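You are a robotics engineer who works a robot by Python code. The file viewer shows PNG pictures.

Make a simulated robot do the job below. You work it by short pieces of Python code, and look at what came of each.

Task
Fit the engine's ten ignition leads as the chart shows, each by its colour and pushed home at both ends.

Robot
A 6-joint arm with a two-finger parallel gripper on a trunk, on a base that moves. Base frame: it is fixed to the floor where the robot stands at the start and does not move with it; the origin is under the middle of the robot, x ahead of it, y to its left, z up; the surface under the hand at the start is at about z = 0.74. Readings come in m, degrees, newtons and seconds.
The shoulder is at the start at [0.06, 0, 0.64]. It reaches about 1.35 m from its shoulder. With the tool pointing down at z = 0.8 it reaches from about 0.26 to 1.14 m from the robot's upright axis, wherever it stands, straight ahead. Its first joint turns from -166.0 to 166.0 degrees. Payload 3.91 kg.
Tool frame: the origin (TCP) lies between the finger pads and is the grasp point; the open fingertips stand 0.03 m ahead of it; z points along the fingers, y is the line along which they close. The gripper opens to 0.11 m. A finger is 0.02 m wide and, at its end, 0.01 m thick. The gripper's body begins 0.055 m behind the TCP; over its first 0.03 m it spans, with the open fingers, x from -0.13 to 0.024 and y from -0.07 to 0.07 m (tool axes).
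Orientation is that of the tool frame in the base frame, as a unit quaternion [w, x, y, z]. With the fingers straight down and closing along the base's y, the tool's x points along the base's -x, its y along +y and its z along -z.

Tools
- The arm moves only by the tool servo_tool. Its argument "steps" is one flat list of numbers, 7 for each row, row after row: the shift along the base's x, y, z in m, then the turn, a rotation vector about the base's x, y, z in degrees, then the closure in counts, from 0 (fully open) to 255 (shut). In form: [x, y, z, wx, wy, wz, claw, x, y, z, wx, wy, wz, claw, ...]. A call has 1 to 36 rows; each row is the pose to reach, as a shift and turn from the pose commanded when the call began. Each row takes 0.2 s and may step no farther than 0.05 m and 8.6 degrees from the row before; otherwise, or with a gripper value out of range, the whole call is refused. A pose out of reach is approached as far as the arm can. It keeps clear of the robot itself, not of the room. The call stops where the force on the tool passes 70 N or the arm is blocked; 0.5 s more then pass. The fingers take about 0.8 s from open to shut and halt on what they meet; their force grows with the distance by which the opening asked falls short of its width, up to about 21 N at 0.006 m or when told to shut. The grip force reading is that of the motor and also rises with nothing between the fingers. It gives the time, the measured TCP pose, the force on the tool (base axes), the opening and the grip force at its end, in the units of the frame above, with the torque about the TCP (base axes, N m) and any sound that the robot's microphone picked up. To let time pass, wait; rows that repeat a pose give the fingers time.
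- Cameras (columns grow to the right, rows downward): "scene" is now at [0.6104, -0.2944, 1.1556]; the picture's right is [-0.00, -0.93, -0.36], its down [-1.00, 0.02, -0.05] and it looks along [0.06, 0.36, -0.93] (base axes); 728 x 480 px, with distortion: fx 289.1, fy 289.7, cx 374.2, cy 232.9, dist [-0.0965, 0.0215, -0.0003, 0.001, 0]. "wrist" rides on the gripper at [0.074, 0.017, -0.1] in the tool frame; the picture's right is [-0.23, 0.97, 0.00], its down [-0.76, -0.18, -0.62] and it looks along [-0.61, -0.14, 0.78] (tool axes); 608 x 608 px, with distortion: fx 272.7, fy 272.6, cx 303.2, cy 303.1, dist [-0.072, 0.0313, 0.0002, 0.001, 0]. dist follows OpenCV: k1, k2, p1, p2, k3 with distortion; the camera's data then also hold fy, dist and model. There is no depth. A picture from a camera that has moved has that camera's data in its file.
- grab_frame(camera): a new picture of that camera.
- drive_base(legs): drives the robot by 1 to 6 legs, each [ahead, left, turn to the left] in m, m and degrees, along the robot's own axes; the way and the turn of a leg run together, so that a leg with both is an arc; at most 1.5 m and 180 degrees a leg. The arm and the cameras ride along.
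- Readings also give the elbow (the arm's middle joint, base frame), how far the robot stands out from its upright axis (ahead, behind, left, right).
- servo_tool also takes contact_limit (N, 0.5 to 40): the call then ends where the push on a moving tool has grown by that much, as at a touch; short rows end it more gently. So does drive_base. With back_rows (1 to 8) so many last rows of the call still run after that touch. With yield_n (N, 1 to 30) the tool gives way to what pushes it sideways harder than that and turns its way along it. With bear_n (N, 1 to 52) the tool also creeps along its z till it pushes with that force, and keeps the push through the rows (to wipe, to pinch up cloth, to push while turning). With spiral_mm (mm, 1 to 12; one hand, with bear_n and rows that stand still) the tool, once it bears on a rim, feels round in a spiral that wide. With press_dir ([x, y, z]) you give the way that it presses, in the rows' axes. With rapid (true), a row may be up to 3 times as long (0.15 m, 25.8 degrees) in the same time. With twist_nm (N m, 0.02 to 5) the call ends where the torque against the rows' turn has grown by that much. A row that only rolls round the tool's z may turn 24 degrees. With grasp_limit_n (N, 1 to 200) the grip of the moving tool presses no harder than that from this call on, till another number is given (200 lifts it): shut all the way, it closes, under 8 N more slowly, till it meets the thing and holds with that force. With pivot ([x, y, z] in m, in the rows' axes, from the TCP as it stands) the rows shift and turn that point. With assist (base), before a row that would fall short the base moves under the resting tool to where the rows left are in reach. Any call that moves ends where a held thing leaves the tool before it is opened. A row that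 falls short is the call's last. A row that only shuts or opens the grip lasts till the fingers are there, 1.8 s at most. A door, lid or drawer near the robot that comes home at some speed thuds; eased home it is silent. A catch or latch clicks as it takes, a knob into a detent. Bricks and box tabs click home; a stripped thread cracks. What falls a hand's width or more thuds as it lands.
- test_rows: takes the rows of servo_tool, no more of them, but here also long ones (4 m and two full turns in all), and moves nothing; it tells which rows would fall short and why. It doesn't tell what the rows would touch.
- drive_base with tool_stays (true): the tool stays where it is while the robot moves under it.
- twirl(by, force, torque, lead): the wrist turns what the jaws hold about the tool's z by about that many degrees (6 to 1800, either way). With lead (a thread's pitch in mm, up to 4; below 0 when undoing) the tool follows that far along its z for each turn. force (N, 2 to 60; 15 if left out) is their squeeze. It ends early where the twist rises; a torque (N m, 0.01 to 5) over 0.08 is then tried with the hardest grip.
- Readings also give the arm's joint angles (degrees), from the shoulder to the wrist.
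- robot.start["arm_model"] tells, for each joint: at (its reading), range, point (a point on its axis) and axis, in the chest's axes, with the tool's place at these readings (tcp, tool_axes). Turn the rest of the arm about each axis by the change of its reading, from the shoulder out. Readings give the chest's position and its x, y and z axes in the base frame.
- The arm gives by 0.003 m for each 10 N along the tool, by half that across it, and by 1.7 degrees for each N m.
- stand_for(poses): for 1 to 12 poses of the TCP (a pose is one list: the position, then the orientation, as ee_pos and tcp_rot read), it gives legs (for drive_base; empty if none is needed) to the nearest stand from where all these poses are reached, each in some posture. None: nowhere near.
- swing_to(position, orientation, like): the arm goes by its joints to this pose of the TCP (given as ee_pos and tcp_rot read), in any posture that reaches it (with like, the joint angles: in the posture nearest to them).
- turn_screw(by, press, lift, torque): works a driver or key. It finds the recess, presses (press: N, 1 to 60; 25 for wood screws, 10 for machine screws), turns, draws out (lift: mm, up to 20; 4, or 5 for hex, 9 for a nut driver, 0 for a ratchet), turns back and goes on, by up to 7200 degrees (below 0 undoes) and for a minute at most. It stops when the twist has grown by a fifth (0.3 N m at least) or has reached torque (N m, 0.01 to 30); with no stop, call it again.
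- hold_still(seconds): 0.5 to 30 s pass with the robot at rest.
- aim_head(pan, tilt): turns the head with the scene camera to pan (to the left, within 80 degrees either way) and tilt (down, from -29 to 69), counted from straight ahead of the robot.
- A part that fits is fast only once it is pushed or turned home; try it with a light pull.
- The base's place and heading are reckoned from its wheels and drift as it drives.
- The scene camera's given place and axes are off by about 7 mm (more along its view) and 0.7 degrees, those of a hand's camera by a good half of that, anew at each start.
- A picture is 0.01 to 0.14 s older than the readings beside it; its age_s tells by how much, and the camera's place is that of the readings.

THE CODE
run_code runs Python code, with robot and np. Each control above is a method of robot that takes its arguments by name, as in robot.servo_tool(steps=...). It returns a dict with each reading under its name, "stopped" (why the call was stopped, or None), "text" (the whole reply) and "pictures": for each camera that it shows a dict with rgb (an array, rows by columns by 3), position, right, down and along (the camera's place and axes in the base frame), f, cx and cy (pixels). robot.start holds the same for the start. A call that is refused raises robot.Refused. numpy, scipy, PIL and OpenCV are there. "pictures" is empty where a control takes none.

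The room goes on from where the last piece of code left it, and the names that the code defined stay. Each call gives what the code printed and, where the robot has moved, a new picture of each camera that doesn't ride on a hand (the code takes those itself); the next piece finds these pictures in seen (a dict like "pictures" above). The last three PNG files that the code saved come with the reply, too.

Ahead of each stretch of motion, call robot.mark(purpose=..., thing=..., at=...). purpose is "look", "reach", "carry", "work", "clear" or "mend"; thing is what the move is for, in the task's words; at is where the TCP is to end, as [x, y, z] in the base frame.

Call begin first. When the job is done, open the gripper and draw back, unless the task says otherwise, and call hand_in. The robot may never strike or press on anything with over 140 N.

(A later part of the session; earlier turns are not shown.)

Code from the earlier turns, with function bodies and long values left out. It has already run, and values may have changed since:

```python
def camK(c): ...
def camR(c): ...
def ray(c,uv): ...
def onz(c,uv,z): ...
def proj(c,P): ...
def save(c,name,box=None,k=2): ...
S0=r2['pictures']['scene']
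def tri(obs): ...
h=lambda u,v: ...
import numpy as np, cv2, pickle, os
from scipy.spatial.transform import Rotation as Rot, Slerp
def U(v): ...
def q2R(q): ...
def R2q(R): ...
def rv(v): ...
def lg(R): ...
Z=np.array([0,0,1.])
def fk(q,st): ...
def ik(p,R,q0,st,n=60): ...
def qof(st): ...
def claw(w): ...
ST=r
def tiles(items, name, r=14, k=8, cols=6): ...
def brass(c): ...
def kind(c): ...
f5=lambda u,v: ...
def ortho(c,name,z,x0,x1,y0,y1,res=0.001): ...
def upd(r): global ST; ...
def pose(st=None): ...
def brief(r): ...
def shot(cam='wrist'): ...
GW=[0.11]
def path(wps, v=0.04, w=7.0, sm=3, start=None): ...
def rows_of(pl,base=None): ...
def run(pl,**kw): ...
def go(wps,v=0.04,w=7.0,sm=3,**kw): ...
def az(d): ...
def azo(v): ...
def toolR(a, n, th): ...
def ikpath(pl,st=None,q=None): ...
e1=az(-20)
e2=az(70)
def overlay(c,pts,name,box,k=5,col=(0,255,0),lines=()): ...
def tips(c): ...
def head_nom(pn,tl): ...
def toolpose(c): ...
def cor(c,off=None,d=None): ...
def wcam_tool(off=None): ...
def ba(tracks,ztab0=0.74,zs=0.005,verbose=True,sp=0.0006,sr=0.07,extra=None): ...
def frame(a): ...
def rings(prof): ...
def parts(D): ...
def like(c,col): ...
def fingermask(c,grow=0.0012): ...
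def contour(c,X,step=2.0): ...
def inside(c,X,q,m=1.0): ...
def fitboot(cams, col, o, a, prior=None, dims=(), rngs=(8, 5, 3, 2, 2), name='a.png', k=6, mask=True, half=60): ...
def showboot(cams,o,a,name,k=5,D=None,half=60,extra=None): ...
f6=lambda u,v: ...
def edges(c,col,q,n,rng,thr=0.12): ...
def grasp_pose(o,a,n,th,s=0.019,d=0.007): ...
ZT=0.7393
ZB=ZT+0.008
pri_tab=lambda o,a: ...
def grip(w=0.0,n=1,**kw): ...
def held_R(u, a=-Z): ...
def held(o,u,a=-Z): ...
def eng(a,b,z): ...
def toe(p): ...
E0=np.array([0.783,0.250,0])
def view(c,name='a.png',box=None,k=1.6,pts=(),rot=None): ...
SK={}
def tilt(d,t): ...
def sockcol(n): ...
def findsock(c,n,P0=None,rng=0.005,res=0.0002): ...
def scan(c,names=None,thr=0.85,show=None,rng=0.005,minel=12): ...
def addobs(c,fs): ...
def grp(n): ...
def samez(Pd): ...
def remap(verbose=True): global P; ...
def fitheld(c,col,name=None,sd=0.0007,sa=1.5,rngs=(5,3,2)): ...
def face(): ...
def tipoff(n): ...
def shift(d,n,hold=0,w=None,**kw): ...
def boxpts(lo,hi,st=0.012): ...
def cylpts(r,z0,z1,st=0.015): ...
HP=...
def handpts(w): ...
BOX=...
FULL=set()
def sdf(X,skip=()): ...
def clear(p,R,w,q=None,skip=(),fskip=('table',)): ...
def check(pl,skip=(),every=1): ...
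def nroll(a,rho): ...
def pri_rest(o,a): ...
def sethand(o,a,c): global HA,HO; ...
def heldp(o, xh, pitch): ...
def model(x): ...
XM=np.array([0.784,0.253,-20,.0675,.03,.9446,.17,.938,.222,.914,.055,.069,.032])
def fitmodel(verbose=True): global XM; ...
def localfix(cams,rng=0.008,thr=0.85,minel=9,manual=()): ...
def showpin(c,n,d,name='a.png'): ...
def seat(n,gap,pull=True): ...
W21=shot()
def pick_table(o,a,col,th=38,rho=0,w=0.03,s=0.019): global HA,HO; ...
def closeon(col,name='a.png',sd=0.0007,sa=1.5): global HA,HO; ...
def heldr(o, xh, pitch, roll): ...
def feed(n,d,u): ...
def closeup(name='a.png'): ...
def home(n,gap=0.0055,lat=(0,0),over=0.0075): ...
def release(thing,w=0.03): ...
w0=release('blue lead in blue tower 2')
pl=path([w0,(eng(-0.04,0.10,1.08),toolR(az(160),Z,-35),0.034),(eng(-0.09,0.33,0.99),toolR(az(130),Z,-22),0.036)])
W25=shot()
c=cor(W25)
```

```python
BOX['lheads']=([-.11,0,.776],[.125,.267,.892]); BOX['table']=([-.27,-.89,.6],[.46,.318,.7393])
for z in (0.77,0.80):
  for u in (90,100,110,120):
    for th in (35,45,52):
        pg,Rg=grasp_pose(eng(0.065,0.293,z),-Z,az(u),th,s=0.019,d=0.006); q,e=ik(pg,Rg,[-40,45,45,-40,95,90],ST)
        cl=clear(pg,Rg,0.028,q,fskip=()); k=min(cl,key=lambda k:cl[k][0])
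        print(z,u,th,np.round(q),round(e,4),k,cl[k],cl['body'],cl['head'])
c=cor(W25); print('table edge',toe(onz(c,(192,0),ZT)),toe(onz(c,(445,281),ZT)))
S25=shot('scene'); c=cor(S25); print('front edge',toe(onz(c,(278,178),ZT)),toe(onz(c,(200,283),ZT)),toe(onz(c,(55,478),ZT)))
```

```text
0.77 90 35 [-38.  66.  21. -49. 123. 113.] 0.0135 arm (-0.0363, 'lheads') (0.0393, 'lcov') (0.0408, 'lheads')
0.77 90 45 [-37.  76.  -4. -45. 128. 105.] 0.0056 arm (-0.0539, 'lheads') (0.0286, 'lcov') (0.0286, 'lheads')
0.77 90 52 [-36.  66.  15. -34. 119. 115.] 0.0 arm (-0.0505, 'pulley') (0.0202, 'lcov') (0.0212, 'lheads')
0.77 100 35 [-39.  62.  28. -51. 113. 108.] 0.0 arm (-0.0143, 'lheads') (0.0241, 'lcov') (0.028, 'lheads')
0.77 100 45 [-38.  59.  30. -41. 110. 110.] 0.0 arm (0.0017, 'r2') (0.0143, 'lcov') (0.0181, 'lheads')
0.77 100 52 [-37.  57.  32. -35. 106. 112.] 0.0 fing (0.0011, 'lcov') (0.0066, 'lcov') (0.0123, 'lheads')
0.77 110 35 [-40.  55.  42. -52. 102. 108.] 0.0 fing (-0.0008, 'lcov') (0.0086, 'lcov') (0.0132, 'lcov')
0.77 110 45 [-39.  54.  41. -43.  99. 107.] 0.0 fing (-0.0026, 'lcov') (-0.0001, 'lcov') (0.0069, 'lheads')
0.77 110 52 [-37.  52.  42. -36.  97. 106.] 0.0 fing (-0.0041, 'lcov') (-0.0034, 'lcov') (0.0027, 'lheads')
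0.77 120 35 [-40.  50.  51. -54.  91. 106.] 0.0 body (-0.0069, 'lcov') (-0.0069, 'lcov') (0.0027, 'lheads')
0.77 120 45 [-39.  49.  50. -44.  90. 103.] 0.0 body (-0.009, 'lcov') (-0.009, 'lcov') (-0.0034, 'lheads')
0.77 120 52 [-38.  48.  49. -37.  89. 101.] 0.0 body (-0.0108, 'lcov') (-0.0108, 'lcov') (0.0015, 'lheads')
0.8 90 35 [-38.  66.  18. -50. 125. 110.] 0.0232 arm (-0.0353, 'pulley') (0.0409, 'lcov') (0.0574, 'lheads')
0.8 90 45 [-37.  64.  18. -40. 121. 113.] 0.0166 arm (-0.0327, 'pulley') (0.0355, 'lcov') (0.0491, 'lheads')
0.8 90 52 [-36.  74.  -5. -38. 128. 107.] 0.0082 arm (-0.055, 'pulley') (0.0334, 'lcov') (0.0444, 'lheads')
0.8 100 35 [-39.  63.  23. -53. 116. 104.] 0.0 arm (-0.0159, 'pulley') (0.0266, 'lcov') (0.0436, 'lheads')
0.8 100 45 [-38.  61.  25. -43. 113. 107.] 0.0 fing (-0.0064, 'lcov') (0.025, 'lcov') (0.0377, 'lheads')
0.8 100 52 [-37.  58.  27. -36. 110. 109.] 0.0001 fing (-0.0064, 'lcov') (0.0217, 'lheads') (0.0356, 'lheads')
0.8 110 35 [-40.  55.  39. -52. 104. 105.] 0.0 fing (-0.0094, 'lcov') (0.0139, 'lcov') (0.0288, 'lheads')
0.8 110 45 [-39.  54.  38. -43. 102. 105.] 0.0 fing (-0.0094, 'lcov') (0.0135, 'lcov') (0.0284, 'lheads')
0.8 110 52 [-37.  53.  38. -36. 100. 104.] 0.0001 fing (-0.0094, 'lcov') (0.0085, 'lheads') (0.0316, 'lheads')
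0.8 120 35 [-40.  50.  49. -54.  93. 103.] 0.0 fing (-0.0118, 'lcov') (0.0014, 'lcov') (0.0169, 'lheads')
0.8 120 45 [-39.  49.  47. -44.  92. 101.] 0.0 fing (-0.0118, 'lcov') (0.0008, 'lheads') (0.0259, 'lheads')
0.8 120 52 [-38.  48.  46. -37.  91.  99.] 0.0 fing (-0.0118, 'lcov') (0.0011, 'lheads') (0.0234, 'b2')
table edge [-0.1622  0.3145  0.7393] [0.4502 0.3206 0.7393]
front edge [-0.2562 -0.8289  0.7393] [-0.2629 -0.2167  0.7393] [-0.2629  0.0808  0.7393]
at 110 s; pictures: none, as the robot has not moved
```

```python
c=cor(S0)
for nm,uv in [('pillar',(143,300)),('pillar',(138,325)),('pillar',(125,350)),('blue',(95,440)),('blue',(128,468)),('floor',(240,400))]: X=onz(c,uv,0.0); print(nm,X,toe(X)[:2])
def fake(b):
    s=dict(ST); s['chest position']=(eng(b[0],b[1],0.639)+[0.062,0,0]).tolist(); return s
def solve(p,R,st,seed=None):
    ch=np.array(st['chest position']); w=p-0.205*R[:,2]; a0=azo(w-ch); a0=(a0+180)%360-180
    q0=np.array([-a0,10,90,0,80,0.]); P0,R0,_,_=fk(q0,st)
    q=q0
    for pp,RR,_ in path([(p,R,0)],v=0.1,w=15,sm=1,start=(P0,R0)): q,e=ik(pp,RR,q,st,n=15)
    return q,e
keyp={'pinch':(lambda R:(eng(0.006,0.245,0.751)-0.03*R[:,2],R))(toolR(az(70),Z,-75)),
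 'hangL':grasp_pose(eng(0.065,0.30,0.79),-Z,az(75),35),'hangR':grasp_pose(eng(0.06,-0.30,0.79),-Z,az(248),35),'hangR2':grasp_pose(eng(-0.05,-0.30,0.79),-Z,az(248),35),
 'L10left':grasp_pose(eng(-0.237,-0.17,ZB),az(72),Z,38),'L5left':grasp_pose(eng(0.0,-0.40,ZB),az(72),Z,38),'L3right':grasp_pose(eng(0.19,-0.69,ZB),az(252),Z,38),
 'R2':grasp_pose(SK['R2'],-Z,az(160),38),'cR':grasp_pose(SK['cR'],-Z,az(160),38),'cB':grasp_pose(SK['cB'],-Z,az(240),38)}
ST0=ST
for b in [(-0.62,-0.1),(-0.62,0.0),(-0.62,0.1),(-0.70,0.0)]:
    ST=fake(b); print(b,eng(*b,0))
    for k,(p,R) in keyp.items():
        q,e=solve(p,R,ST); print('   ',k,np.round(q),round(e,3),clear(p,R,0.03,q)['arm'])
ST=ST0
```

```text
pillar [0.2847 1.7262 0.    ] [-0.9731  1.2168]
pillar [0.1171 1.7847 0.    ] [-1.1506  1.2144]
pillar [-0.0701  1.9425  0.    ] [-1.3806  1.2987]
blue [-0.7931  2.3499  0.    ] [-2.1992  1.4342]
blue [-0.8759  1.9389  0.    ] [-2.1365  1.0196]
floor [-0.1812  0.8891  0.    ] [-1.1246  0.2708]
(-0.62, -0.1) [0.1662 0.3681 0.    ]
    pinch [-24.  30.  99. -48. 110. 144.] 0.0 (0.052, 'lheads')
    hangL [-23.  28.  88. -41. 101. 134.] 0.0 (0.1122, 'lheads')
    hangR [  54.   20.  101.   44.   94. -133.] 0.0 (0.1414, 'table')
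    hangR2 [  59.   13.  112.   41.   95. -139.] 0.0 (0.1414, 'table')
    L10left [ 57.  -9. 137.  29.  80.  38.] 0.0 (0.0788, 'rheads')
    L5left [ 60.  21. 101.  27.  87.  39.] 0.0 (0.1373, 'table')
    L3right [  51.   33.   82.  -41.   51. -101.] 0.0 (0.092, 'chart')
    R2 [ 10. -30. 133. -17.  27.  22.] 0.0 (0.134, 'cR')
    cR [ -1. -38. 137. -30.  34.  39.] 0.0 (0.1729, 'cR')
    cB [  28.   12.   94.   54.   78. -102.] 0.0 (0.1225, 'B4')
(-0.62, 0.0) [0.2004 0.4621 0.    ]
    pinch [-18.  25. 108. -52. 105. 144.] 0.0 (0.0733, 'lheads')
    hangL [-17.  23.  97. -44.  95. 133.] 0.0 (0.1304, 'lheads')
    hangR [  60.   26.   93.   41.  100. -135.] 0.0 (0.1269, 'rheads')
    hangR2 [  65.   19.  104.   37.  100. -141.] 0.0 (0.1332, 'rheads')
    L10left [ 66.  -2. 131.  25.  83.  32.] 0.0 (0.0788, 'rheads')
    L5left [66. 27. 92. 25. 92. 36.] 0.0 (0.1374, 'table')
    L3right [  57.   38.   72.  -38.   51. -109.] 0.0 (0.092, 'chart')
    R2 [ 30. -30. 133.  18.  27. -22.] 0.0 (0.134, 'cR')
    cR [ 26. -39. 138.  10.  30. -12.] 0.0 (0.1729, 'cR')
    cB [  36.   14.   92.   52.   85. -106.] 0.0 (0.1187, 'B4')
(-0.62, 0.1) [0.2346 0.556  0.    ]
    pinch [-12.  21. 115. -56.  99. 143.] 0.0 (0.0903, 'lcov')
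    hangL [-11.  18. 104. -47.  90. 131.] 0.0 (0.1461, 'lheads')
    hangR [  65.   32.   83.   39.  106. -136.] 0.0 (0.1052, 'r1')
    hangR2 [  70.   25.   94.   34.  105. -143.] 0.0 (0.118, 'rheads')
    L10left [ 74.   5. 123.  21.  86.  27.] 0.0 (0.0788, 'rheads')
    L5left [70. 34. 80. 23. 97. 35.] 0.0 (0.1299, 'rheads')
    L3right [  61.   45.   59.  -34.   53. -118.] 0.0 (0.0473, 'pulley')
    R2 [ 48. -26. 131.  42.  34. -54.] 0.0 (0.134, 'cR')
    cR [ 50. -35. 136.  40.  38. -53.] 0.0 (0.1729, 'cR')
    cB [  43.   18.   87.   50.   91. -110.] 0.0 (0.1132, 'B4')
(-0.7, 0.0) [0.1252 0.4894 0.    ]
    pinch [-15.  30.  99. -55. 105. 139.] 0.0 (0.0721, 'lheads')
    hangL [-14.  28.  88. -46.  96. 128.] 0.0 (0.1261, 'lheads')
    hangR [  56.   32.   83.   44.  101. -130.] 0.0 (0.1206, 'rheads')
    hangR2 [  61.   24.   96.   40.  100. -137.] 0.0 (0.1342, 'rheads')
    L10left [ 60.   3. 125.  28.  81.  36.] 0.0 (0.0788, 'rheads')
    L5left [62. 32. 83. 27. 93. 41.] 0.0 (0.1374, 'table')
    L3right [  54.   46.   59.  -36.   57. -111.] 0.0 (0.0872, 'r1')
    R2 [ 28. -21. 128.  17.  23. -20.] 0.0 (0.134, 'cR')
    cR [ 24. -30. 133.   8.  25. -10.] 0.0 (0.1729, 'cR')
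    cB [  34.   22.   81.   52.   85. -103.] 0.0 (0.1178, 'B4')
at 110 s; pictures: none, as the robot has not moved
```

```python
fs25,_=scan(W25,[n for n in SK if n not in FULL],thr=0.85,minel=9)
robot.mark(purpose='mend',thing='blue lead whose free end slid under the left cylinder heads',at=pose()[0].tolist())
r=upd(robot.drive_base(legs=[[0.19,0.435,0]],tool_stays=True)); brief(r); print(r['robot x, y, heading'],r['chest position'],r['chest axes'])
W26=shot(); S26=shot('scene'); fs,_=scan(W26,[n for n in SK if n not in FULL],thr=0.8,rng=0.015,minel=9); fs2,_=scan(S26,[n for n in SK if n not in FULL],thr=0.85,rng=0.015)
view(W26,'a.png',(0,0,608,420),2,[list(SK.values())])
```

```text
{'r4': (0.86, [-0.2, 0.4]), 'r2': (0.96, [0.2, 0.4])}
t 119.6 stop None p [0.8164, 0.5722, 0.9942] F [-0.2, 0.6, -0.4] T [-0.01, -0.02, -0.01] w 0.0355 0.0 q [-23.0, -4.2, 0.0, 104.2, -22.4, 73.8, 78.1] out [0.664, 0.305, 0.305, 0.305]
[0.1918, 0.4293, -1.0] [0.2544, 0.4258, 0.6391] [[0.9998, -0.019, -0.0025], [0.019, 0.9998, -0.0006], [0.0025, 0.0006, 1.0]]
{'r4': (0.89, [1.2, -10.6]), 'r2': (0.96, [1.2, -9.4])}
{'R3': (0.97, [-3.6, -9.2]), 'Rc': (0.96, [-3.8, -8.6]), 'R4': (0.96, [-3.8, -8.0]), 'R2': (0.97, [-4.2, -8.6]), 'cR': (0.96, [-5.6, -8.0])}
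at 120 s; pictures: scene, a.png
```

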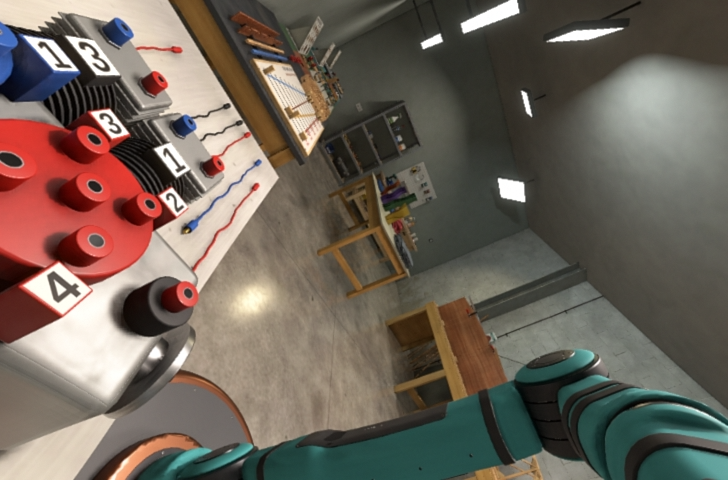

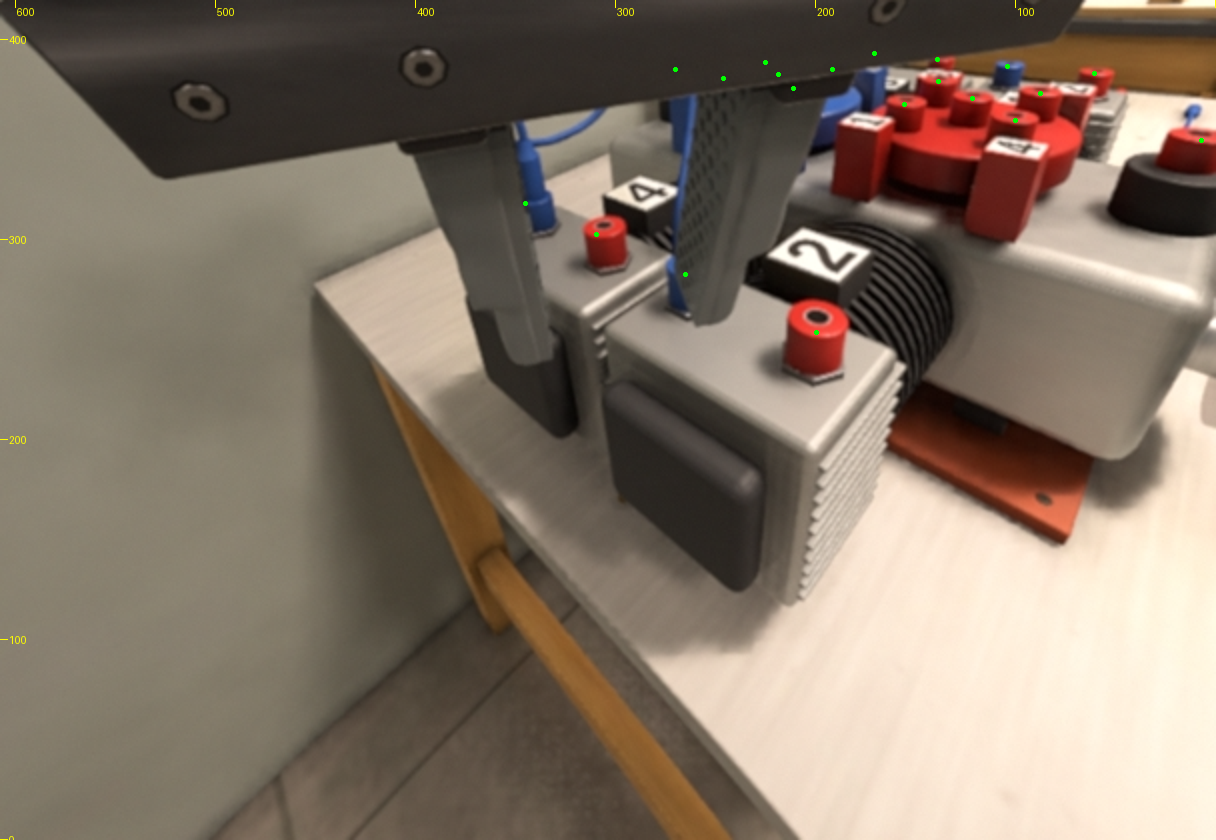

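```python
g8=lambda c:cv2.cvtColor(c['rgb'],cv2.COLOR_RGB2GRAY)
m=np.zeros((480,728),np.uint8); m[40:300,330:600]=255
p0=cv2.goodFeaturesToTrack(g8(S25),150,0.02,6,mask=m); p1,stt,er=cv2.calcOpticalFlowPyrLK(g8(S25),g8(S26),p0,None); okk=(stt.ravel()==1)&(er.ravel()<8)
A=ray(cor(S25),p0[okk,0]);B=ray(cor(S26),p1[okk,0])
Rr=Rot.align_vectors(B,A)[0]; print(okk.sum(),np.degrees(Rr.as_rotvec()))
def moveworld(t,yaw):
    global E0,e1,e2,XM
    Rz=rv(Z*np.radians(yaw)); c=E0.copy()
    for n in SK: SK[n]=c+Rz@(SK[n]-c)+t
    XM[:2]=(c+Rz@(np.r_[XM[:2],0]-c)+t)[:2]; XM[2]+=yaw
    E0=c+t*[1,1,0]; e1=Rz@e1; e2=Rz@e2
yaw=np.degrees(Rr.as_rotvec()[2])
moveworld(np.zeros(3),yaw)
d=localfix([W26],rng=0.016); moveworld(-d*[1,1,0],0); d=localfix([W26]); d=localfix([S26]); print(E0,azo(e1))
OBS={}
```

```text
93 [-0.0136 -0.0195 -0.5573]
{'r4': (0.89, [-0.6, -9.6]), 'r2': (0.96, [-1.2, -9.4])}
true minus read, mm [ 1.4  7.6 -1.3] sd [0.5 1.2 0.9] rot [ 0.01 -0.01  0.01] res [0.3 0.1]
{'r4': (0.89, [0.8, -2.0]), 'r2': (0.96, [0.2, -2.0])}
true minus read, mm [-0.1  0.9 -0.8] sd [0.4 1.1 0.9] rot [ 0. -0. -0.] res [0.1 0.1]
{'R3': (0.96, [-2.2, -2.2]), 'Rc': (0.96, [-2.6, -1.6]), 'R4': (0.96, [-3.0, -1.2]), 'R2': (0.97, [-2.8, -2.0]), 'cR': (0.96, [-4.8, -2.0])}
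true minus read, mm [ 1.9 -0.9 -2.4] sd [1.1 1.1 1.3] rot [-0.01 -0.05 -0.05] res [0.2 0.2 0.2 0.4 0.9]
[0.7816 0.2424 0.    ] 339.4427340338884
at 120 s; pictures: none, as the robot has not moved
```

```python
AZ2=azo(e2)
Rp=toolR(az(AZ2),Z,-68)
robot.mark(purpose='mend',thing='blue lead whose free end slid under the left cylinder heads',at=eng(0.006,0.275,0.76).tolist())
pl=path([(eng(-0.04,0.39,0.92),toolR(az(100),Z,-45),0.04),(eng(0.006,0.33,0.80)-0.03*Rp[:,2],Rp,0.04)])
wst=check(pl)
if min(v[0] for v in wst.values())>0.01:
    r=run(pl); W27=shot(); view(W27,'a.png',(100,40,500,400),2.6,[list(SK.values())])
```

```text
rows 13 clear {'body': (0.1138, 'lcov', 9), 'wrist': (0.1722, 'lcov', 12), 'cam': (0.1508, 'table', 12), 'head': (0.1259, 'lcov', 12), 'fing': (0.0444, 'lcov', 12), 'arm': (0.1348, 'lheads', 12)} | joint room [134.0, 81.0, 43.0, 119.0, 5.0, 32.0] ikerr 0.0000 max step 8.0 q end [-25.0, 27.0, 96.0, -45.0, 110.0, 140.0]
t 122.6 stop None p [0.9112, 0.5758, 0.8093] F [0.3, 0.6, 0.5] T [0.02, 0.0, -0.01] w 0.0405 0.1 q [-25.4, 26.6, 0.0, 96.3, -44.5, 109.9, 140.7] out [0.843, 0.305, 0.413, 0.305]
  >> joints allow a turn about the tool's z of: [0.0, -280.0]
at 123 s; pictures: scene, a.png
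```

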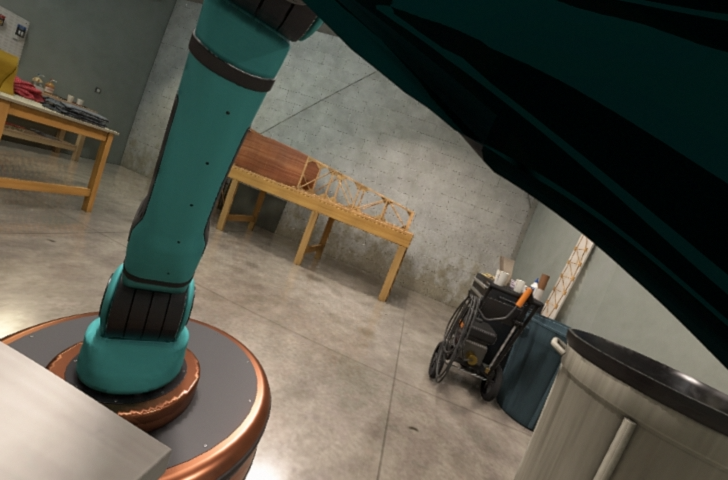

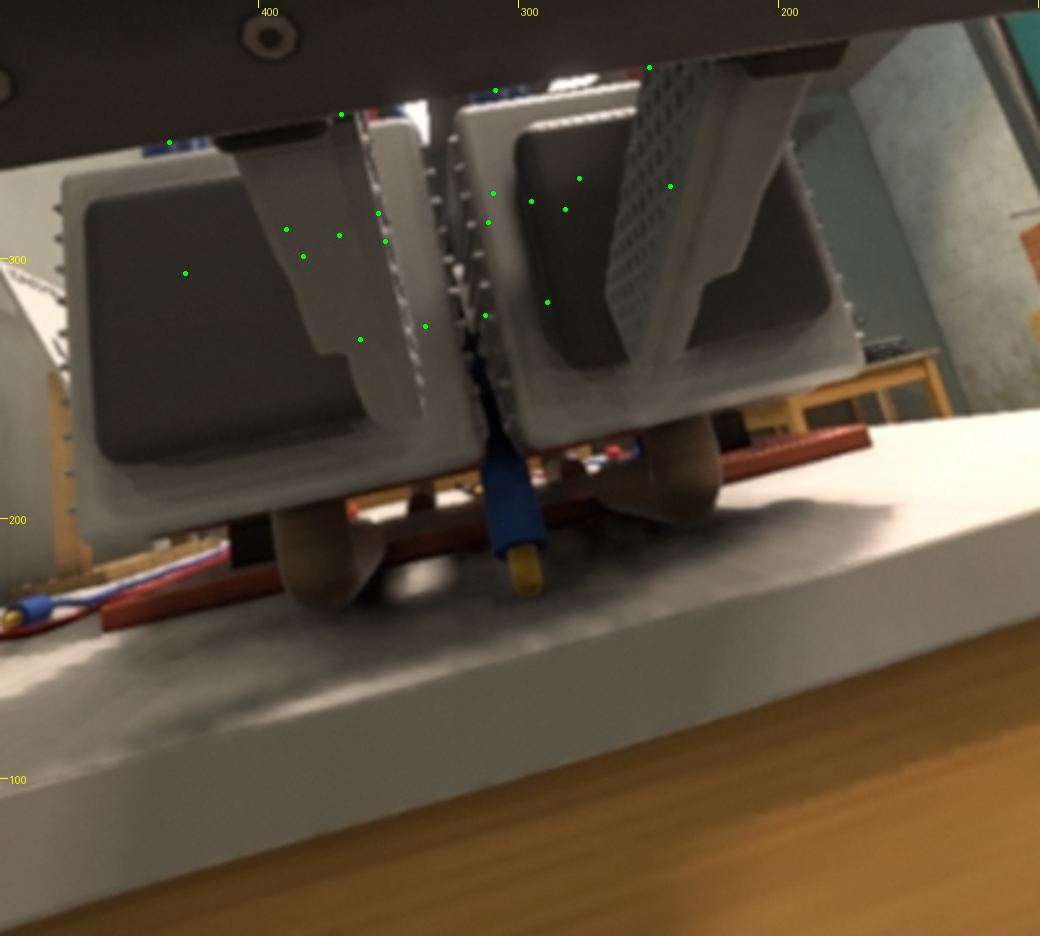

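```python
c=cor(W27)
fr=lambda x,y:(500-x/2.6-.5,400-y/2.6-.5)
tipuv=fr(530,594)
# pin tip from this view and the previous one
X,e=tri([(c,tipuv),(cor(W26),(297.5,169.5))]); print(toe(X),e)
def one1(c,uv,v):
    d=ray(c,uv); o=c['position']; return o+d*(v-(o-E0)@e2)/(d@e2)
a0=U(e2*0.5-Z*0.86); o0=X-a0*0.012
o,a,_=fitboot([c],'blue',o0,a0,prior=lambda o,a:[((o+a*0.012)-X)@e2/0.002],rngs=(6,4,3,2),name='b.png',half=45,k=9)
print(toe(o),toe(o+a*.012),toe(o-a*.025),a@e1,a@e2)
for nm,xy in [('h2 bottom far',(528,447)),('h2 bottom near',(862,372)),('h4 bottom near',(482,460)),('h2 top far',(458,108)),('h4 top near',(415,122))]: print(nm,toe(one1(c,fr(*xy),0.264)))
for nm,xy in [('cov2 bottom far',(560,368)),('cov4 bottom far',(105,460)),('cov4 top far',(88,200)),('cov2 top far',(520,130))]: print(nm,toe(one1(c,fr(*xy),0.279)))
print(toe(one1(c,fr(500,655),0.318)),toe(onz(c,fr(500,655),ZT)))
view(W27,'a.png',(250,155,350,275),8)
```

```text
[0.009  0.2623 0.7414] [array([1.3, 0.5]), array([-0.4, -0.7])]
fit o [0.8785 0.4793 0.7518] a [ 0.2372  0.5223 -0.8191] az 65.6 el -55.0 n 80 med 0.28 sd mm [0.8 1.7 0.4] deg [1.6 0.7] {} bias [0.3 0.5]
[0.0076 0.2558 0.7518] [0.008  0.2627 0.7419] [0.0066 0.2415 0.7722] 0.038719382078466404 0.572390928242505
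h2 bottom far [0.0002 0.264  0.7795]
h2 bottom near [-0.1064  0.264   0.7782]
h4 bottom near [0.0137 0.264  0.7788]
h2 top far [-0.0012  0.264   0.8887]
h4 top near [0.0134 0.264  0.8862]
cov2 bottom far [-0.0115  0.279   0.798 ]
cov4 bottom far [0.1091 0.279  0.7987]
cov4 top far [0.1094 0.279  0.8713]
cov2 top far [-0.0165  0.279   0.8702]
[0.0202 0.318  0.7413] [0.02   0.3096 0.7393]
at 123 s; pictures: b.png, a.png
```

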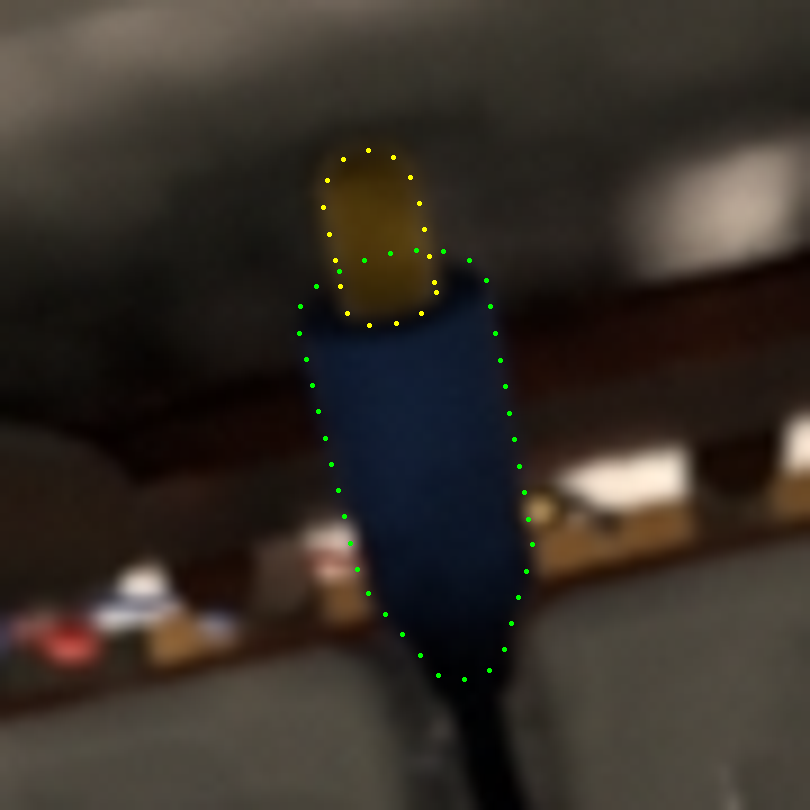

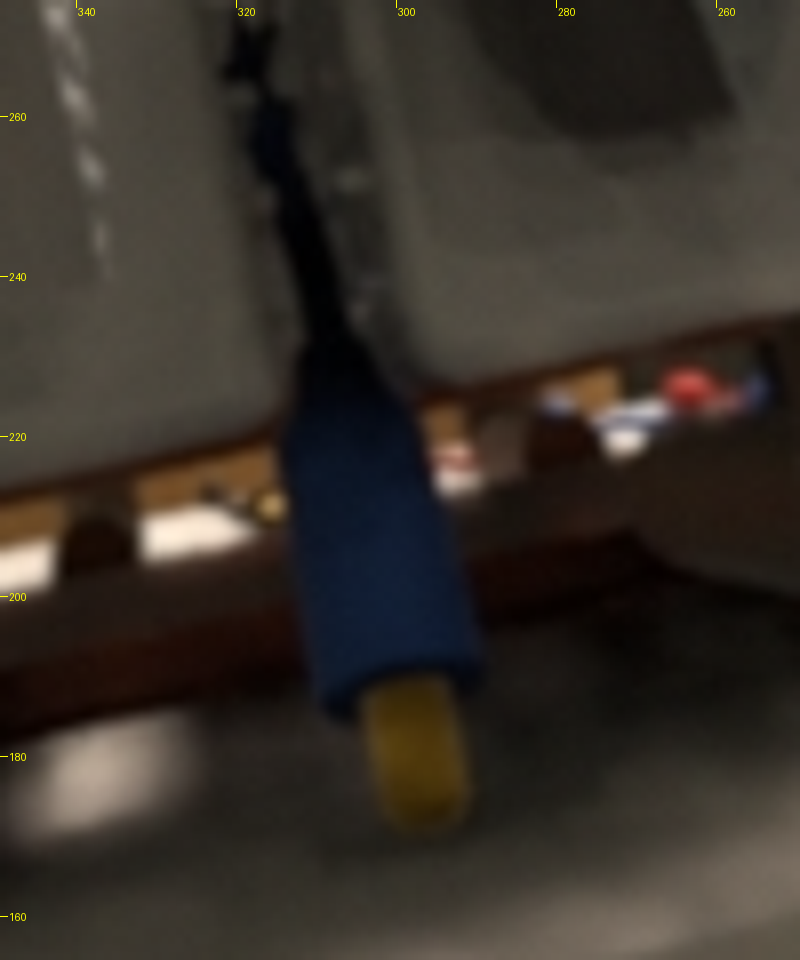

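```python
BOX['lheads']=([-.11,0,.7785],[.125,.2655,.892]); BOX['lcov']=([-.095,0,.797],[.11,.281,.872]); BOX['rheads']=([-.122,-.26,.7785],[.11,0,.892])
def selfd(p,R,q):
    pts=fk(q,ST)[2]; A,B=pts[4],pts[3]; X=p+HP['head']@R.T; t=np.clip((X-A)@(B-A)/((B-A)@(B-A)),0,1.5); return round(float(np.linalg.norm(X-A-t[:,None]*(B-A),axis=1).min()),3)
print('now',selfd(*pose(),qof(ST)))
ob,ab=o,a
for u in (72,78,84):
    Rg=toolR(az(u),Z,-65); pg=ob-ab*0.0083-Rg@np.array([0,0,0.024]); q,e=ik(pg,Rg,qof(ST),ST); print(u,np.round(q),selfd(pg,Rg,q),clear(pg,Rg,0.028,q,fskip=()))
Rg=toolR(az(78),Z,-65); pg=ob-ab*0.0083-Rg@np.array([0,0,0.024]); HO=(ob-pg)@Rg; HO[1]=0; HA=ab@Rg; print(HO,HA); HA[1]=0; HA=U(HA)
for u in (90,100,110,120):
    ph,Rh=held(SK['b2']+[0,0,.004],u); q,e=solve(ph,Rh,ST); print(u,np.round(q),round(e,3),selfd(ph,Rh,q),clear(ph,Rh,0.016,q,skip=('b2',)))
```

```text
now 0.003
72 [-21.  23. 106. -47.  99. 142.] 0.029 {'body': (0.0284, 'lcov'), 'wrist': (0.0802, 'lcov'), 'cam': (0.0674, 'table'), 'head': (0.0227, 'lcov'), 'fing': (0.0019, 'lheads'), 'arm': (0.0739, 'lheads')}
78 [-22.  22. 108. -50.  96. 140.] 0.038 {'body': (0.0204, 'lcov'), 'wrist': (0.0779, 'lcov'), 'cam': (0.0682, 'table'), 'head': (0.016, 'lcov'), 'fing': (0.0016, 'lheads'), 'arm': (0.0735, 'lcov')}
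84 [-23.  20. 111. -53.  92. 138.] 0.041 {'body': (0.012, 'lcov'), 'wrist': (0.0734, 'lcov'), 'cam': (0.0652, 'table'), 'head': (0.0069, 'lcov'), 'fing': (-0.0003, 'lheads'), 'arm': (0.0727, 'lcov')}
[0.0081 0.     0.0227] [ 0.9791  0.1235 -0.1616]
90 [-25.  14. 115. -82. 114. 130.] 0.0 0.004 {'body': (0.0059, 'lheads'), 'wrist': (0.061, 'lcov'), 'cam': (0.0298, 'lcov'), 'head': (0.0716, 'lheads'), 'fing': (0.0154, 'lheads'), 'arm': (0.0856, 'lheads')}
100 [-26.  11. 120. -87. 107. 130.] 0.0 0.015 {'body': (-0.0006, 'lheads'), 'wrist': (0.0514, 'lcov'), 'cam': (0.0228, 'lcov'), 'head': (0.0671, 'lheads'), 'fing': (0.014, 'lheads'), 'arm': (0.0849, 'lheads')}
110 [-27.   8. 124. -93. 101. 131.] 0.0 0.03 {'body': (-0.0026, 'lheads'), 'wrist': (0.0452, 'lcov'), 'cam': (0.0133, 'lcov'), 'head': (0.064, 'lheads'), 'fing': (0.0116, 'r2'), 'arm': (0.0829, 'lheads')}
120 [ -27.    4.  128. -100.   93.  133.] 0.0 0.041 {'body': (-0.0042, 'lheads'), 'wrist': (0.0423, 'lheads'), 'cam': (0.0018, 'lcov'), 'head': (0.0626, 'lheads'), 'fing': (0.0037, 'r2'), 'arm': (0.0792, 'lheads')}
at 123 s; pictures: none, as the robot has not moved
```

```python
Rg=toolR(az(74),Z,-60); pg=ob-ab*0.0064-Rg@np.array([0,0,0.0235]); q,e=ik(pg,Rg,qof(ST),ST); print(np.round(q),selfd(pg,Rg,q),clear(pg,Rg,0.028,q,fskip=()))
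HO=(ob-pg)@Rg; HO[1]=0; HA=ab@Rg; print(HO,HA); HA[1]=0; HA=U(HA)
for u in (100,108,115):
    ph,Rh=held(SK['b2']+[0,0,.0045],u); q,e=solve(ph,Rh,ST); print(u,np.round(q),round(e,3),selfd(ph,Rh,q),clear(ph,Rh,0.016,q,skip=('b2',)))
pl=path([(pg-0.04*Rg[:,2],Rg,0.032)],v=0.015,sm=2); wst=check(pl)
r=run(pl); W28=shot()
o,a,_=fitboot([cor(W27),cor(W28)],'blue',ob,ab,rngs=(6,4,3,2),name='b.png',half=55,k=5); print(toe(o))
```

```text
[-21.  21. 107. -45.  95. 140.] 0.039 {'body': (0.0214, 'lcov'), 'wrist': (0.0711, 'lcov'), 'cam': (0.0712, 'table'), 'head': (0.0128, 'lcov'), 'fing': (0.002, 'lheads'), 'arm': (0.0748, 'lheads')}
[0.0064 0.     0.023 ] [ 0.9931  0.0841 -0.0819]
100 [-26.  10. 119. -84. 105. 129.] 0.0 0.021 {'body': (0.0023, 'lheads'), 'wrist': (0.0554, 'lcov'), 'cam': (0.0297, 'lcov'), 'head': (0.0726, 'lheads'), 'fing': (0.0179, 'lheads'), 'arm': (0.0912, 'lheads')}
108 [-27.   7. 122. -88.  99. 130.] 0.0 0.034 {'body': (0.0022, 'lheads'), 'wrist': (0.051, 'lcov'), 'cam': (0.0217, 'lcov'), 'head': (0.0707, 'lheads'), 'fing': (0.0132, 'r2'), 'arm': (0.0888, 'lheads')}
115 [-27.   5. 125. -93.  94. 130.] 0.0 0.041 {'body': (0.0014, 'lheads'), 'wrist': (0.0482, 'lcov'), 'cam': (0.0134, 'lcov'), 'head': (0.0691, 'r2'), 'fing': (0.008, 'r2'), 'arm': (0.0854, 'lheads')}
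rows 5 clear {'body': (0.0559, 'lcov', 4), 'wrist': (0.1069, 'lcov', 4), 'cam': (0.1076, 'table', 4), 'head': (0.0524, 'lcov', 4), 'fing': (0.0087, 'lheads', 4), 'arm': (0.1043, 'lheads', 4)} | joint room [139.0, 92.0, 44.0, 120.0, 7.0, 31.0] ikerr 0.0001 max step 3.0 q end [-23.0, 22.0, 103.0, -44.0, 98.0, 139.0]
t 124.1 stop None p [0.8926, 0.5276, 0.7883] F [-0.8, 0.1, 0.1] T [-0.02, 0.03, -0.02] w 0.0324 0.1 q [-22.8, 21.9, 0.0, 103.4, -44.0, 98.1, 139.3] out [0.806, 0.305, 0.359, 0.305]
  >> joints allow a turn about the tool's z of: [30.0, -310.0]
fit o [0.8889 0.5023 0.7557] a [ 0.27    0.6236 -0.7336] az 66.6 el -47.2 n 112 med 0.14 sd mm [0.9 2.1 0.4] deg [1.  0.4] {} bias [-0.5  0.2 -0.7 -0.2]
[0.0092 0.2811 0.7557]
at 124 s; pictures: scene, b.png
```

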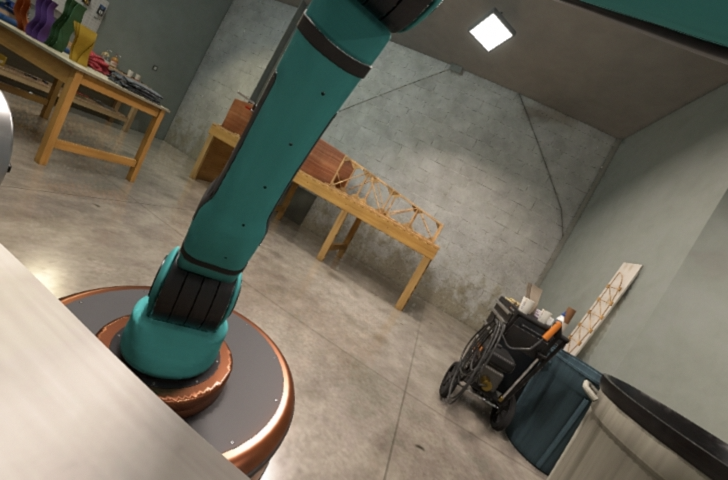

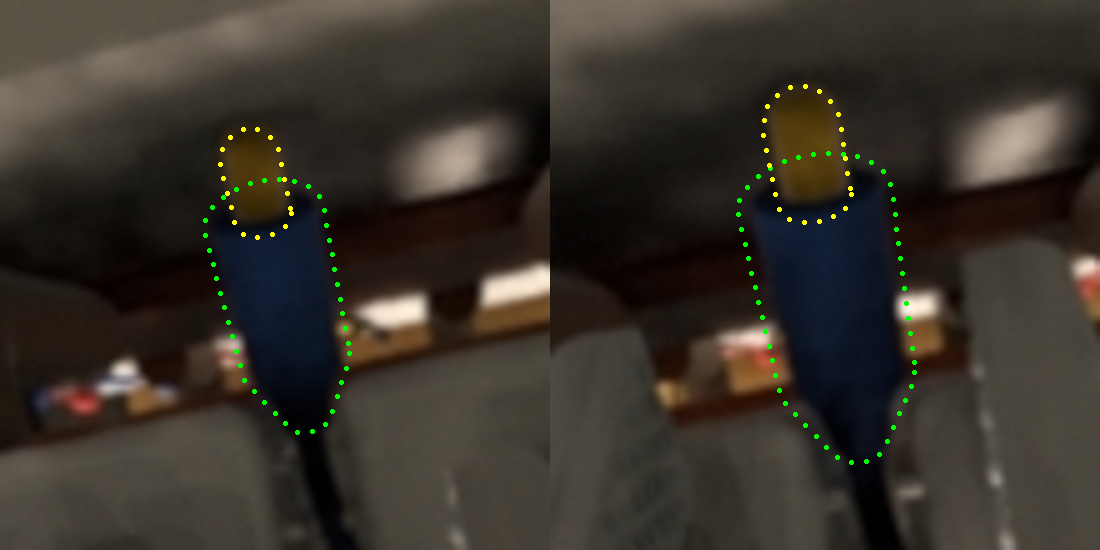

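```python
o,a,_=fitboot([cor(W28)],'blue',ob,ab,prior=lambda o,a:[(o-ob)@e2/0.0007,(a[2]-ab[2])/0.03],rngs=(3,2,2),name='b.png',half=55,k=7); print(toe(o),toe(ob))
```

```text
fit o [0.8798 0.479  0.752 ] a [ 0.2144  0.5073 -0.8347] az 67.1 el -56.6 n 97 med 0.26 sd mm [0.3 0.6 0.2] deg [1.1 0.5] {} bias [-0.1  0.7]
[0.0088 0.256  0.752 ] [0.0076 0.2558 0.7518]
at 124 s; pictures: b.png
```

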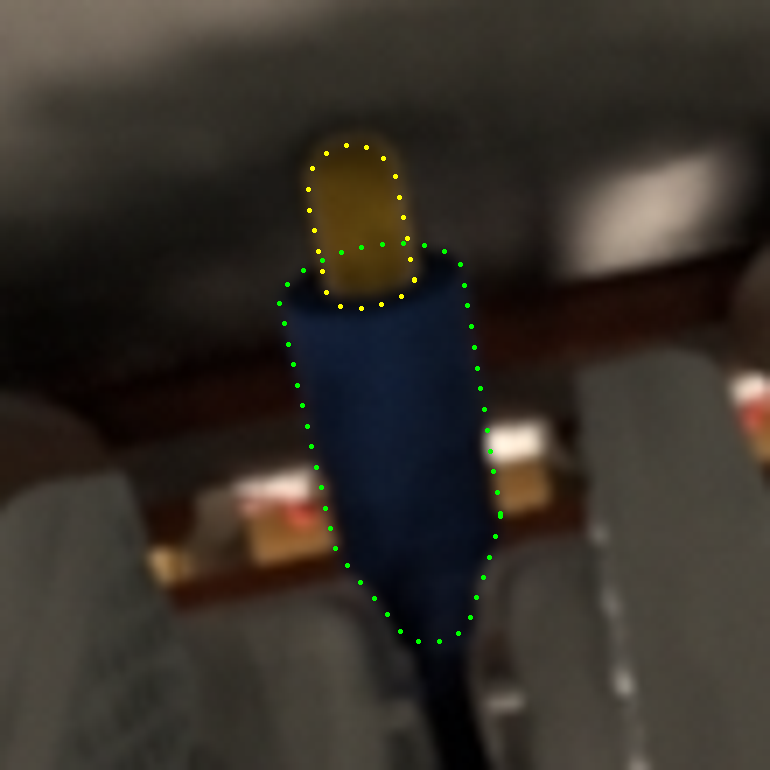

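```python
ob,ab=o+0.0015*e2,a
pg=ob-ab*0.0068-Rg@np.array([0,0,0.0235])
r=go([(pg-0.02*Rg[:,2],Rg,0.03),(pg,Rg,0.03)],v=0.006,sm=1,contact_limit=4)
W29=shot()
o,a,_=fitboot([cor(W29)],'blue',ob,ab,prior=lambda o,a:[(o-ob)@e2/0.002,(a[2]-ab[2])/0.05],rngs=(4,3,2),name='b.png',half=70,k=6); print(toe(o)); p,R=pose(); print((o-p)@R,a@R)
```

```text
t 126.1 stop None p [0.8851, 0.4976, 0.7713] F [0.3, 0.1, -0.3] T [0.0, 0.01, 0.02] w 0.03 0.1 q [-20.7, 21.2, 0.0, 106.6, -45.3, 95.0, 140.2] out [0.8, 0.305, 0.326, 0.305]
  >> joints allow a turn about the tool's z of: [30.0, -310.0]
fit o [0.8801 0.4805 0.7523] a [ 0.2006  0.4538 -0.8682] az 66.2 el -60.3 n 97 med 0.17 sd mm [0.7 1.7 0.2] deg [1.2 0.5] {} bias [-0.6  0.1]
[0.0086 0.2576 0.7523]
[ 0.0076 -0.0002  0.0249] [0.9979 0.0646 0.0085]
at 126 s; pictures: scene, b.png
```

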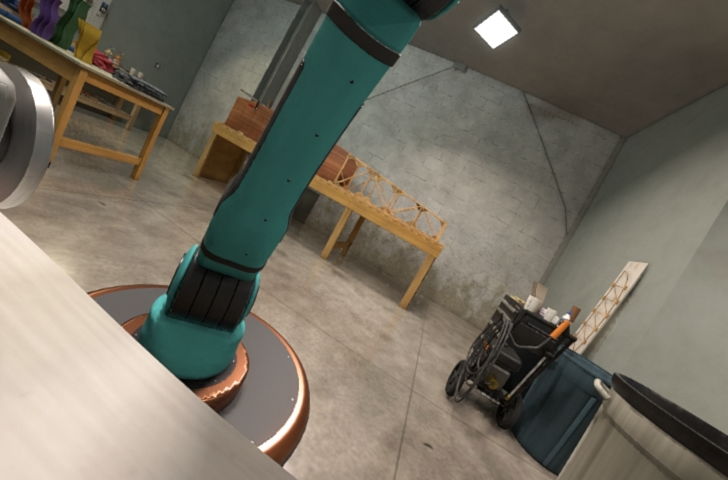

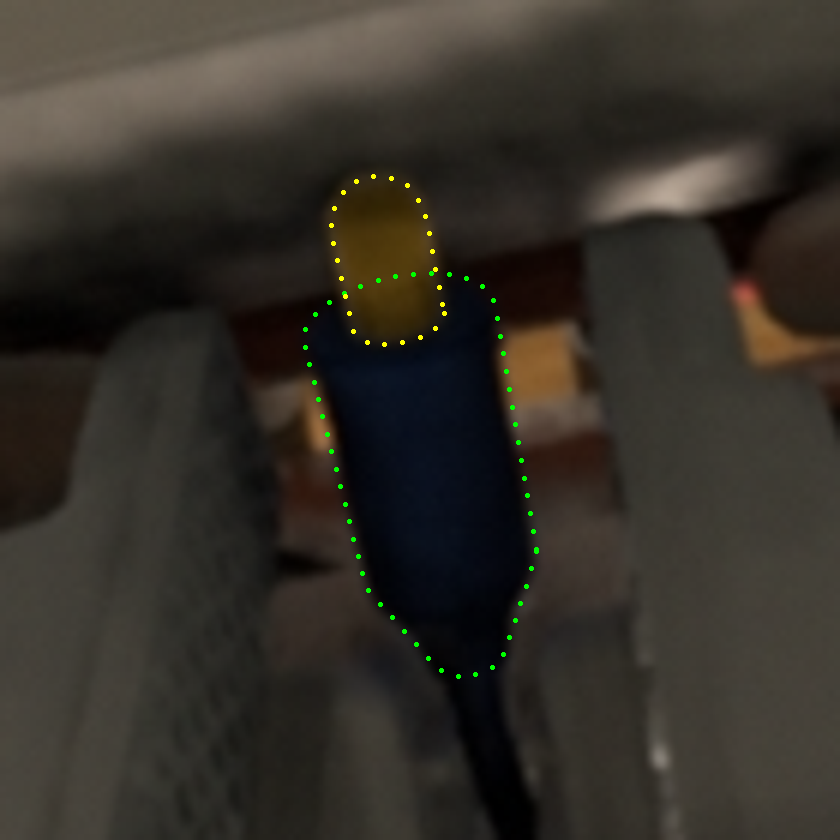

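```python
p,R=pose(); dz=R[:,2]*0.002
r=upd(robot.servo_tool(steps=[*dz,0,0,0,claw(0.024),*dz,0,0,0,255,*dz,0,0,0,255,*dz,0,0,0,255])); GW[0]=0; brief(r)
HO=np.array([0.0076,0,0.0225]); HA=U([1,0,-0.03])
if 0.012<r['gripper_width']<0.017:
    p,R=pose()
    pl=path([(p+e2*0.03+Z*0.001,R,0),(p+e2*0.047+Z*0.018,R,0),(p+e2*0.052+Z*0.06,R,0)],v=0.008,sm=2); check(pl)
    r=run(pl,contact_limit=6); W30=shot(); view(W30,'a.png',(150,100,450,400),3)
```

```text
t 127.2 stop None p [0.884, 0.4966, 0.7698] F [-1.3, 2.5, 2.2] T [-0.02, -0.04, -0.06] w 0.0156 21.1 q [-20.6, 21.1, 0.0, 106.6, -45.0, 94.7, 140.0] out [0.8, 0.305, 0.325, 0.305]
  >> mean force: [-1.67, 3.51, 1.66] | joints allow a turn about the tool's z of: [30.0, -310.0]
rows 14 clear {'body': (0.0262, 'lcov', 0), 'wrist': (0.0757, 'lcov', 0), 'cam': (0.0767, 'table', 0), 'head': (0.0173, 'lcov', 0), 'fing': (0.0044, 'lheads', 0), 'arm': (0.0784, 'lheads', 0)} | joint room [140.0, 95.0, 41.0, 119.0, 14.0, 32.0] ikerr 0.0001 max step 1.0 q end [-24.0, 21.0, 99.0, -44.0, 101.0, 137.0]
t 128.2 stop stopped in row 2: the force on the tool changed by as much as was asked; the commanded pose now lies on the row's line, as far along as the tool got p [0.884, 0.4974, 0.7705] F [-2.1, 1.4, 1.3] T [0.02, -0.05, -0.01] w 0.0156 21.3 q [-20.6, 21.2, 0.0, 106.5, -44.9, 95.0, 140.2] out [0.801, 0.305, 0.326, 0.305]
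  >> joints allow a turn about the tool's z of: [30.0, -310.0] | stopped in row 2: the force on the tool changed by as much as was asked; the commanded pose now lies on the row's line, as far along as the tool got
at 128 s; pictures: scene, a.png
```

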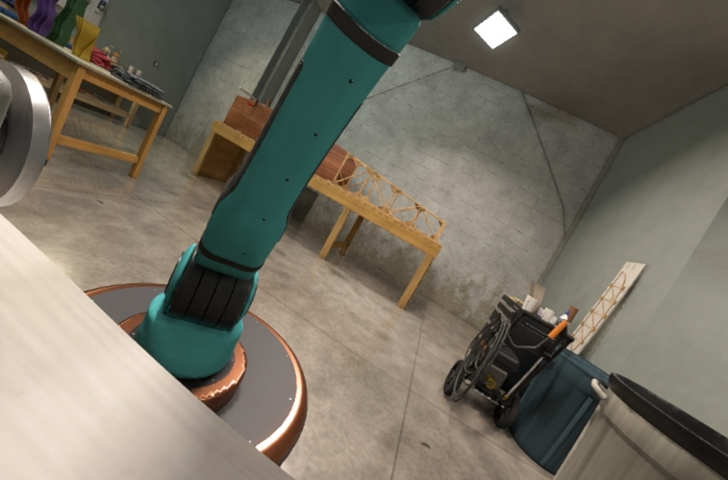

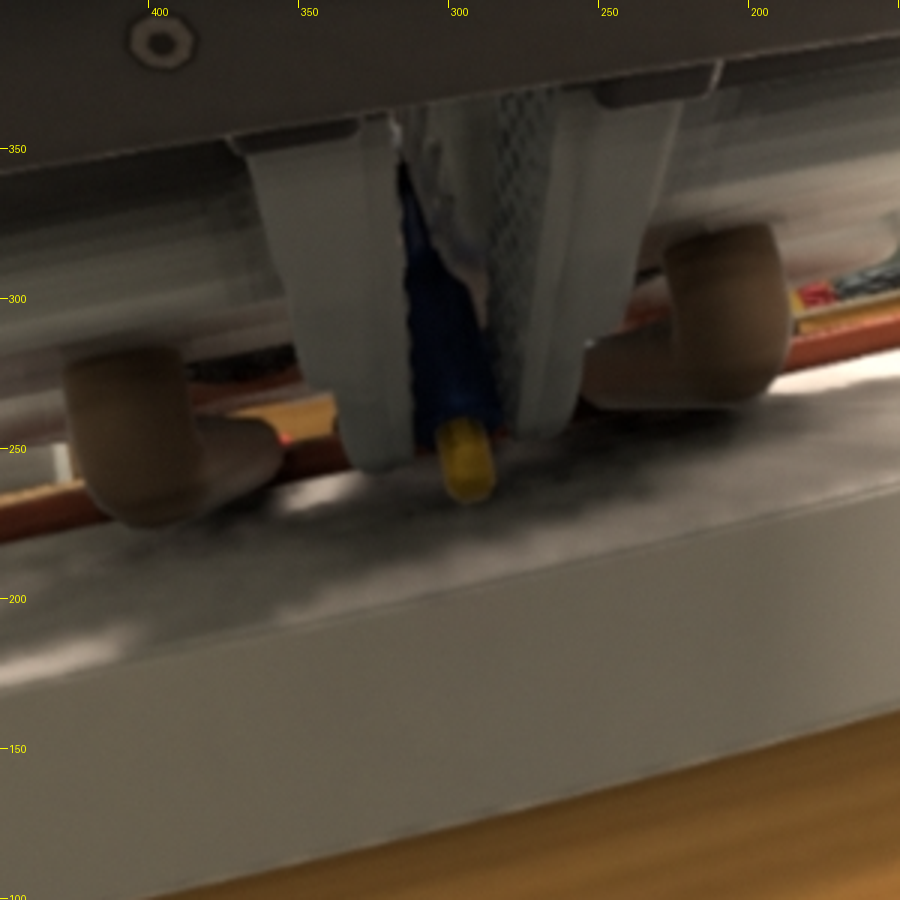

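```python
p,R=pose(); p=p-e1*0.001+Z*0.0007
pl=path([(p+e2*0.004,R,0,0.004),(p+e2*0.03+Z*0.001,R,0),(p+e2*0.047+Z*0.018,R,0),(p+e2*0.052+Z*0.06,R,0)],v=0.008,sm=1)
r=run(pl,contact_limit=10); W30=shot(); view(W30,'a.png',(150,100,450,400),3)
```

```text
t 132.6 stop None p [0.902, 0.546, 0.831] F [0.1, -0.1, 0.4] T [0.03, 0.01, 0.02] w 0.0155 20.8 q [-23.7, 21.2, 0.0, 99.3, -43.7, 101.8, 136.8] out [0.815, 0.305, 0.376, 0.305]
  >> joints allow a turn about the tool's z of: [20.0, -300.0]
at 133 s; pictures: scene, a.png
```

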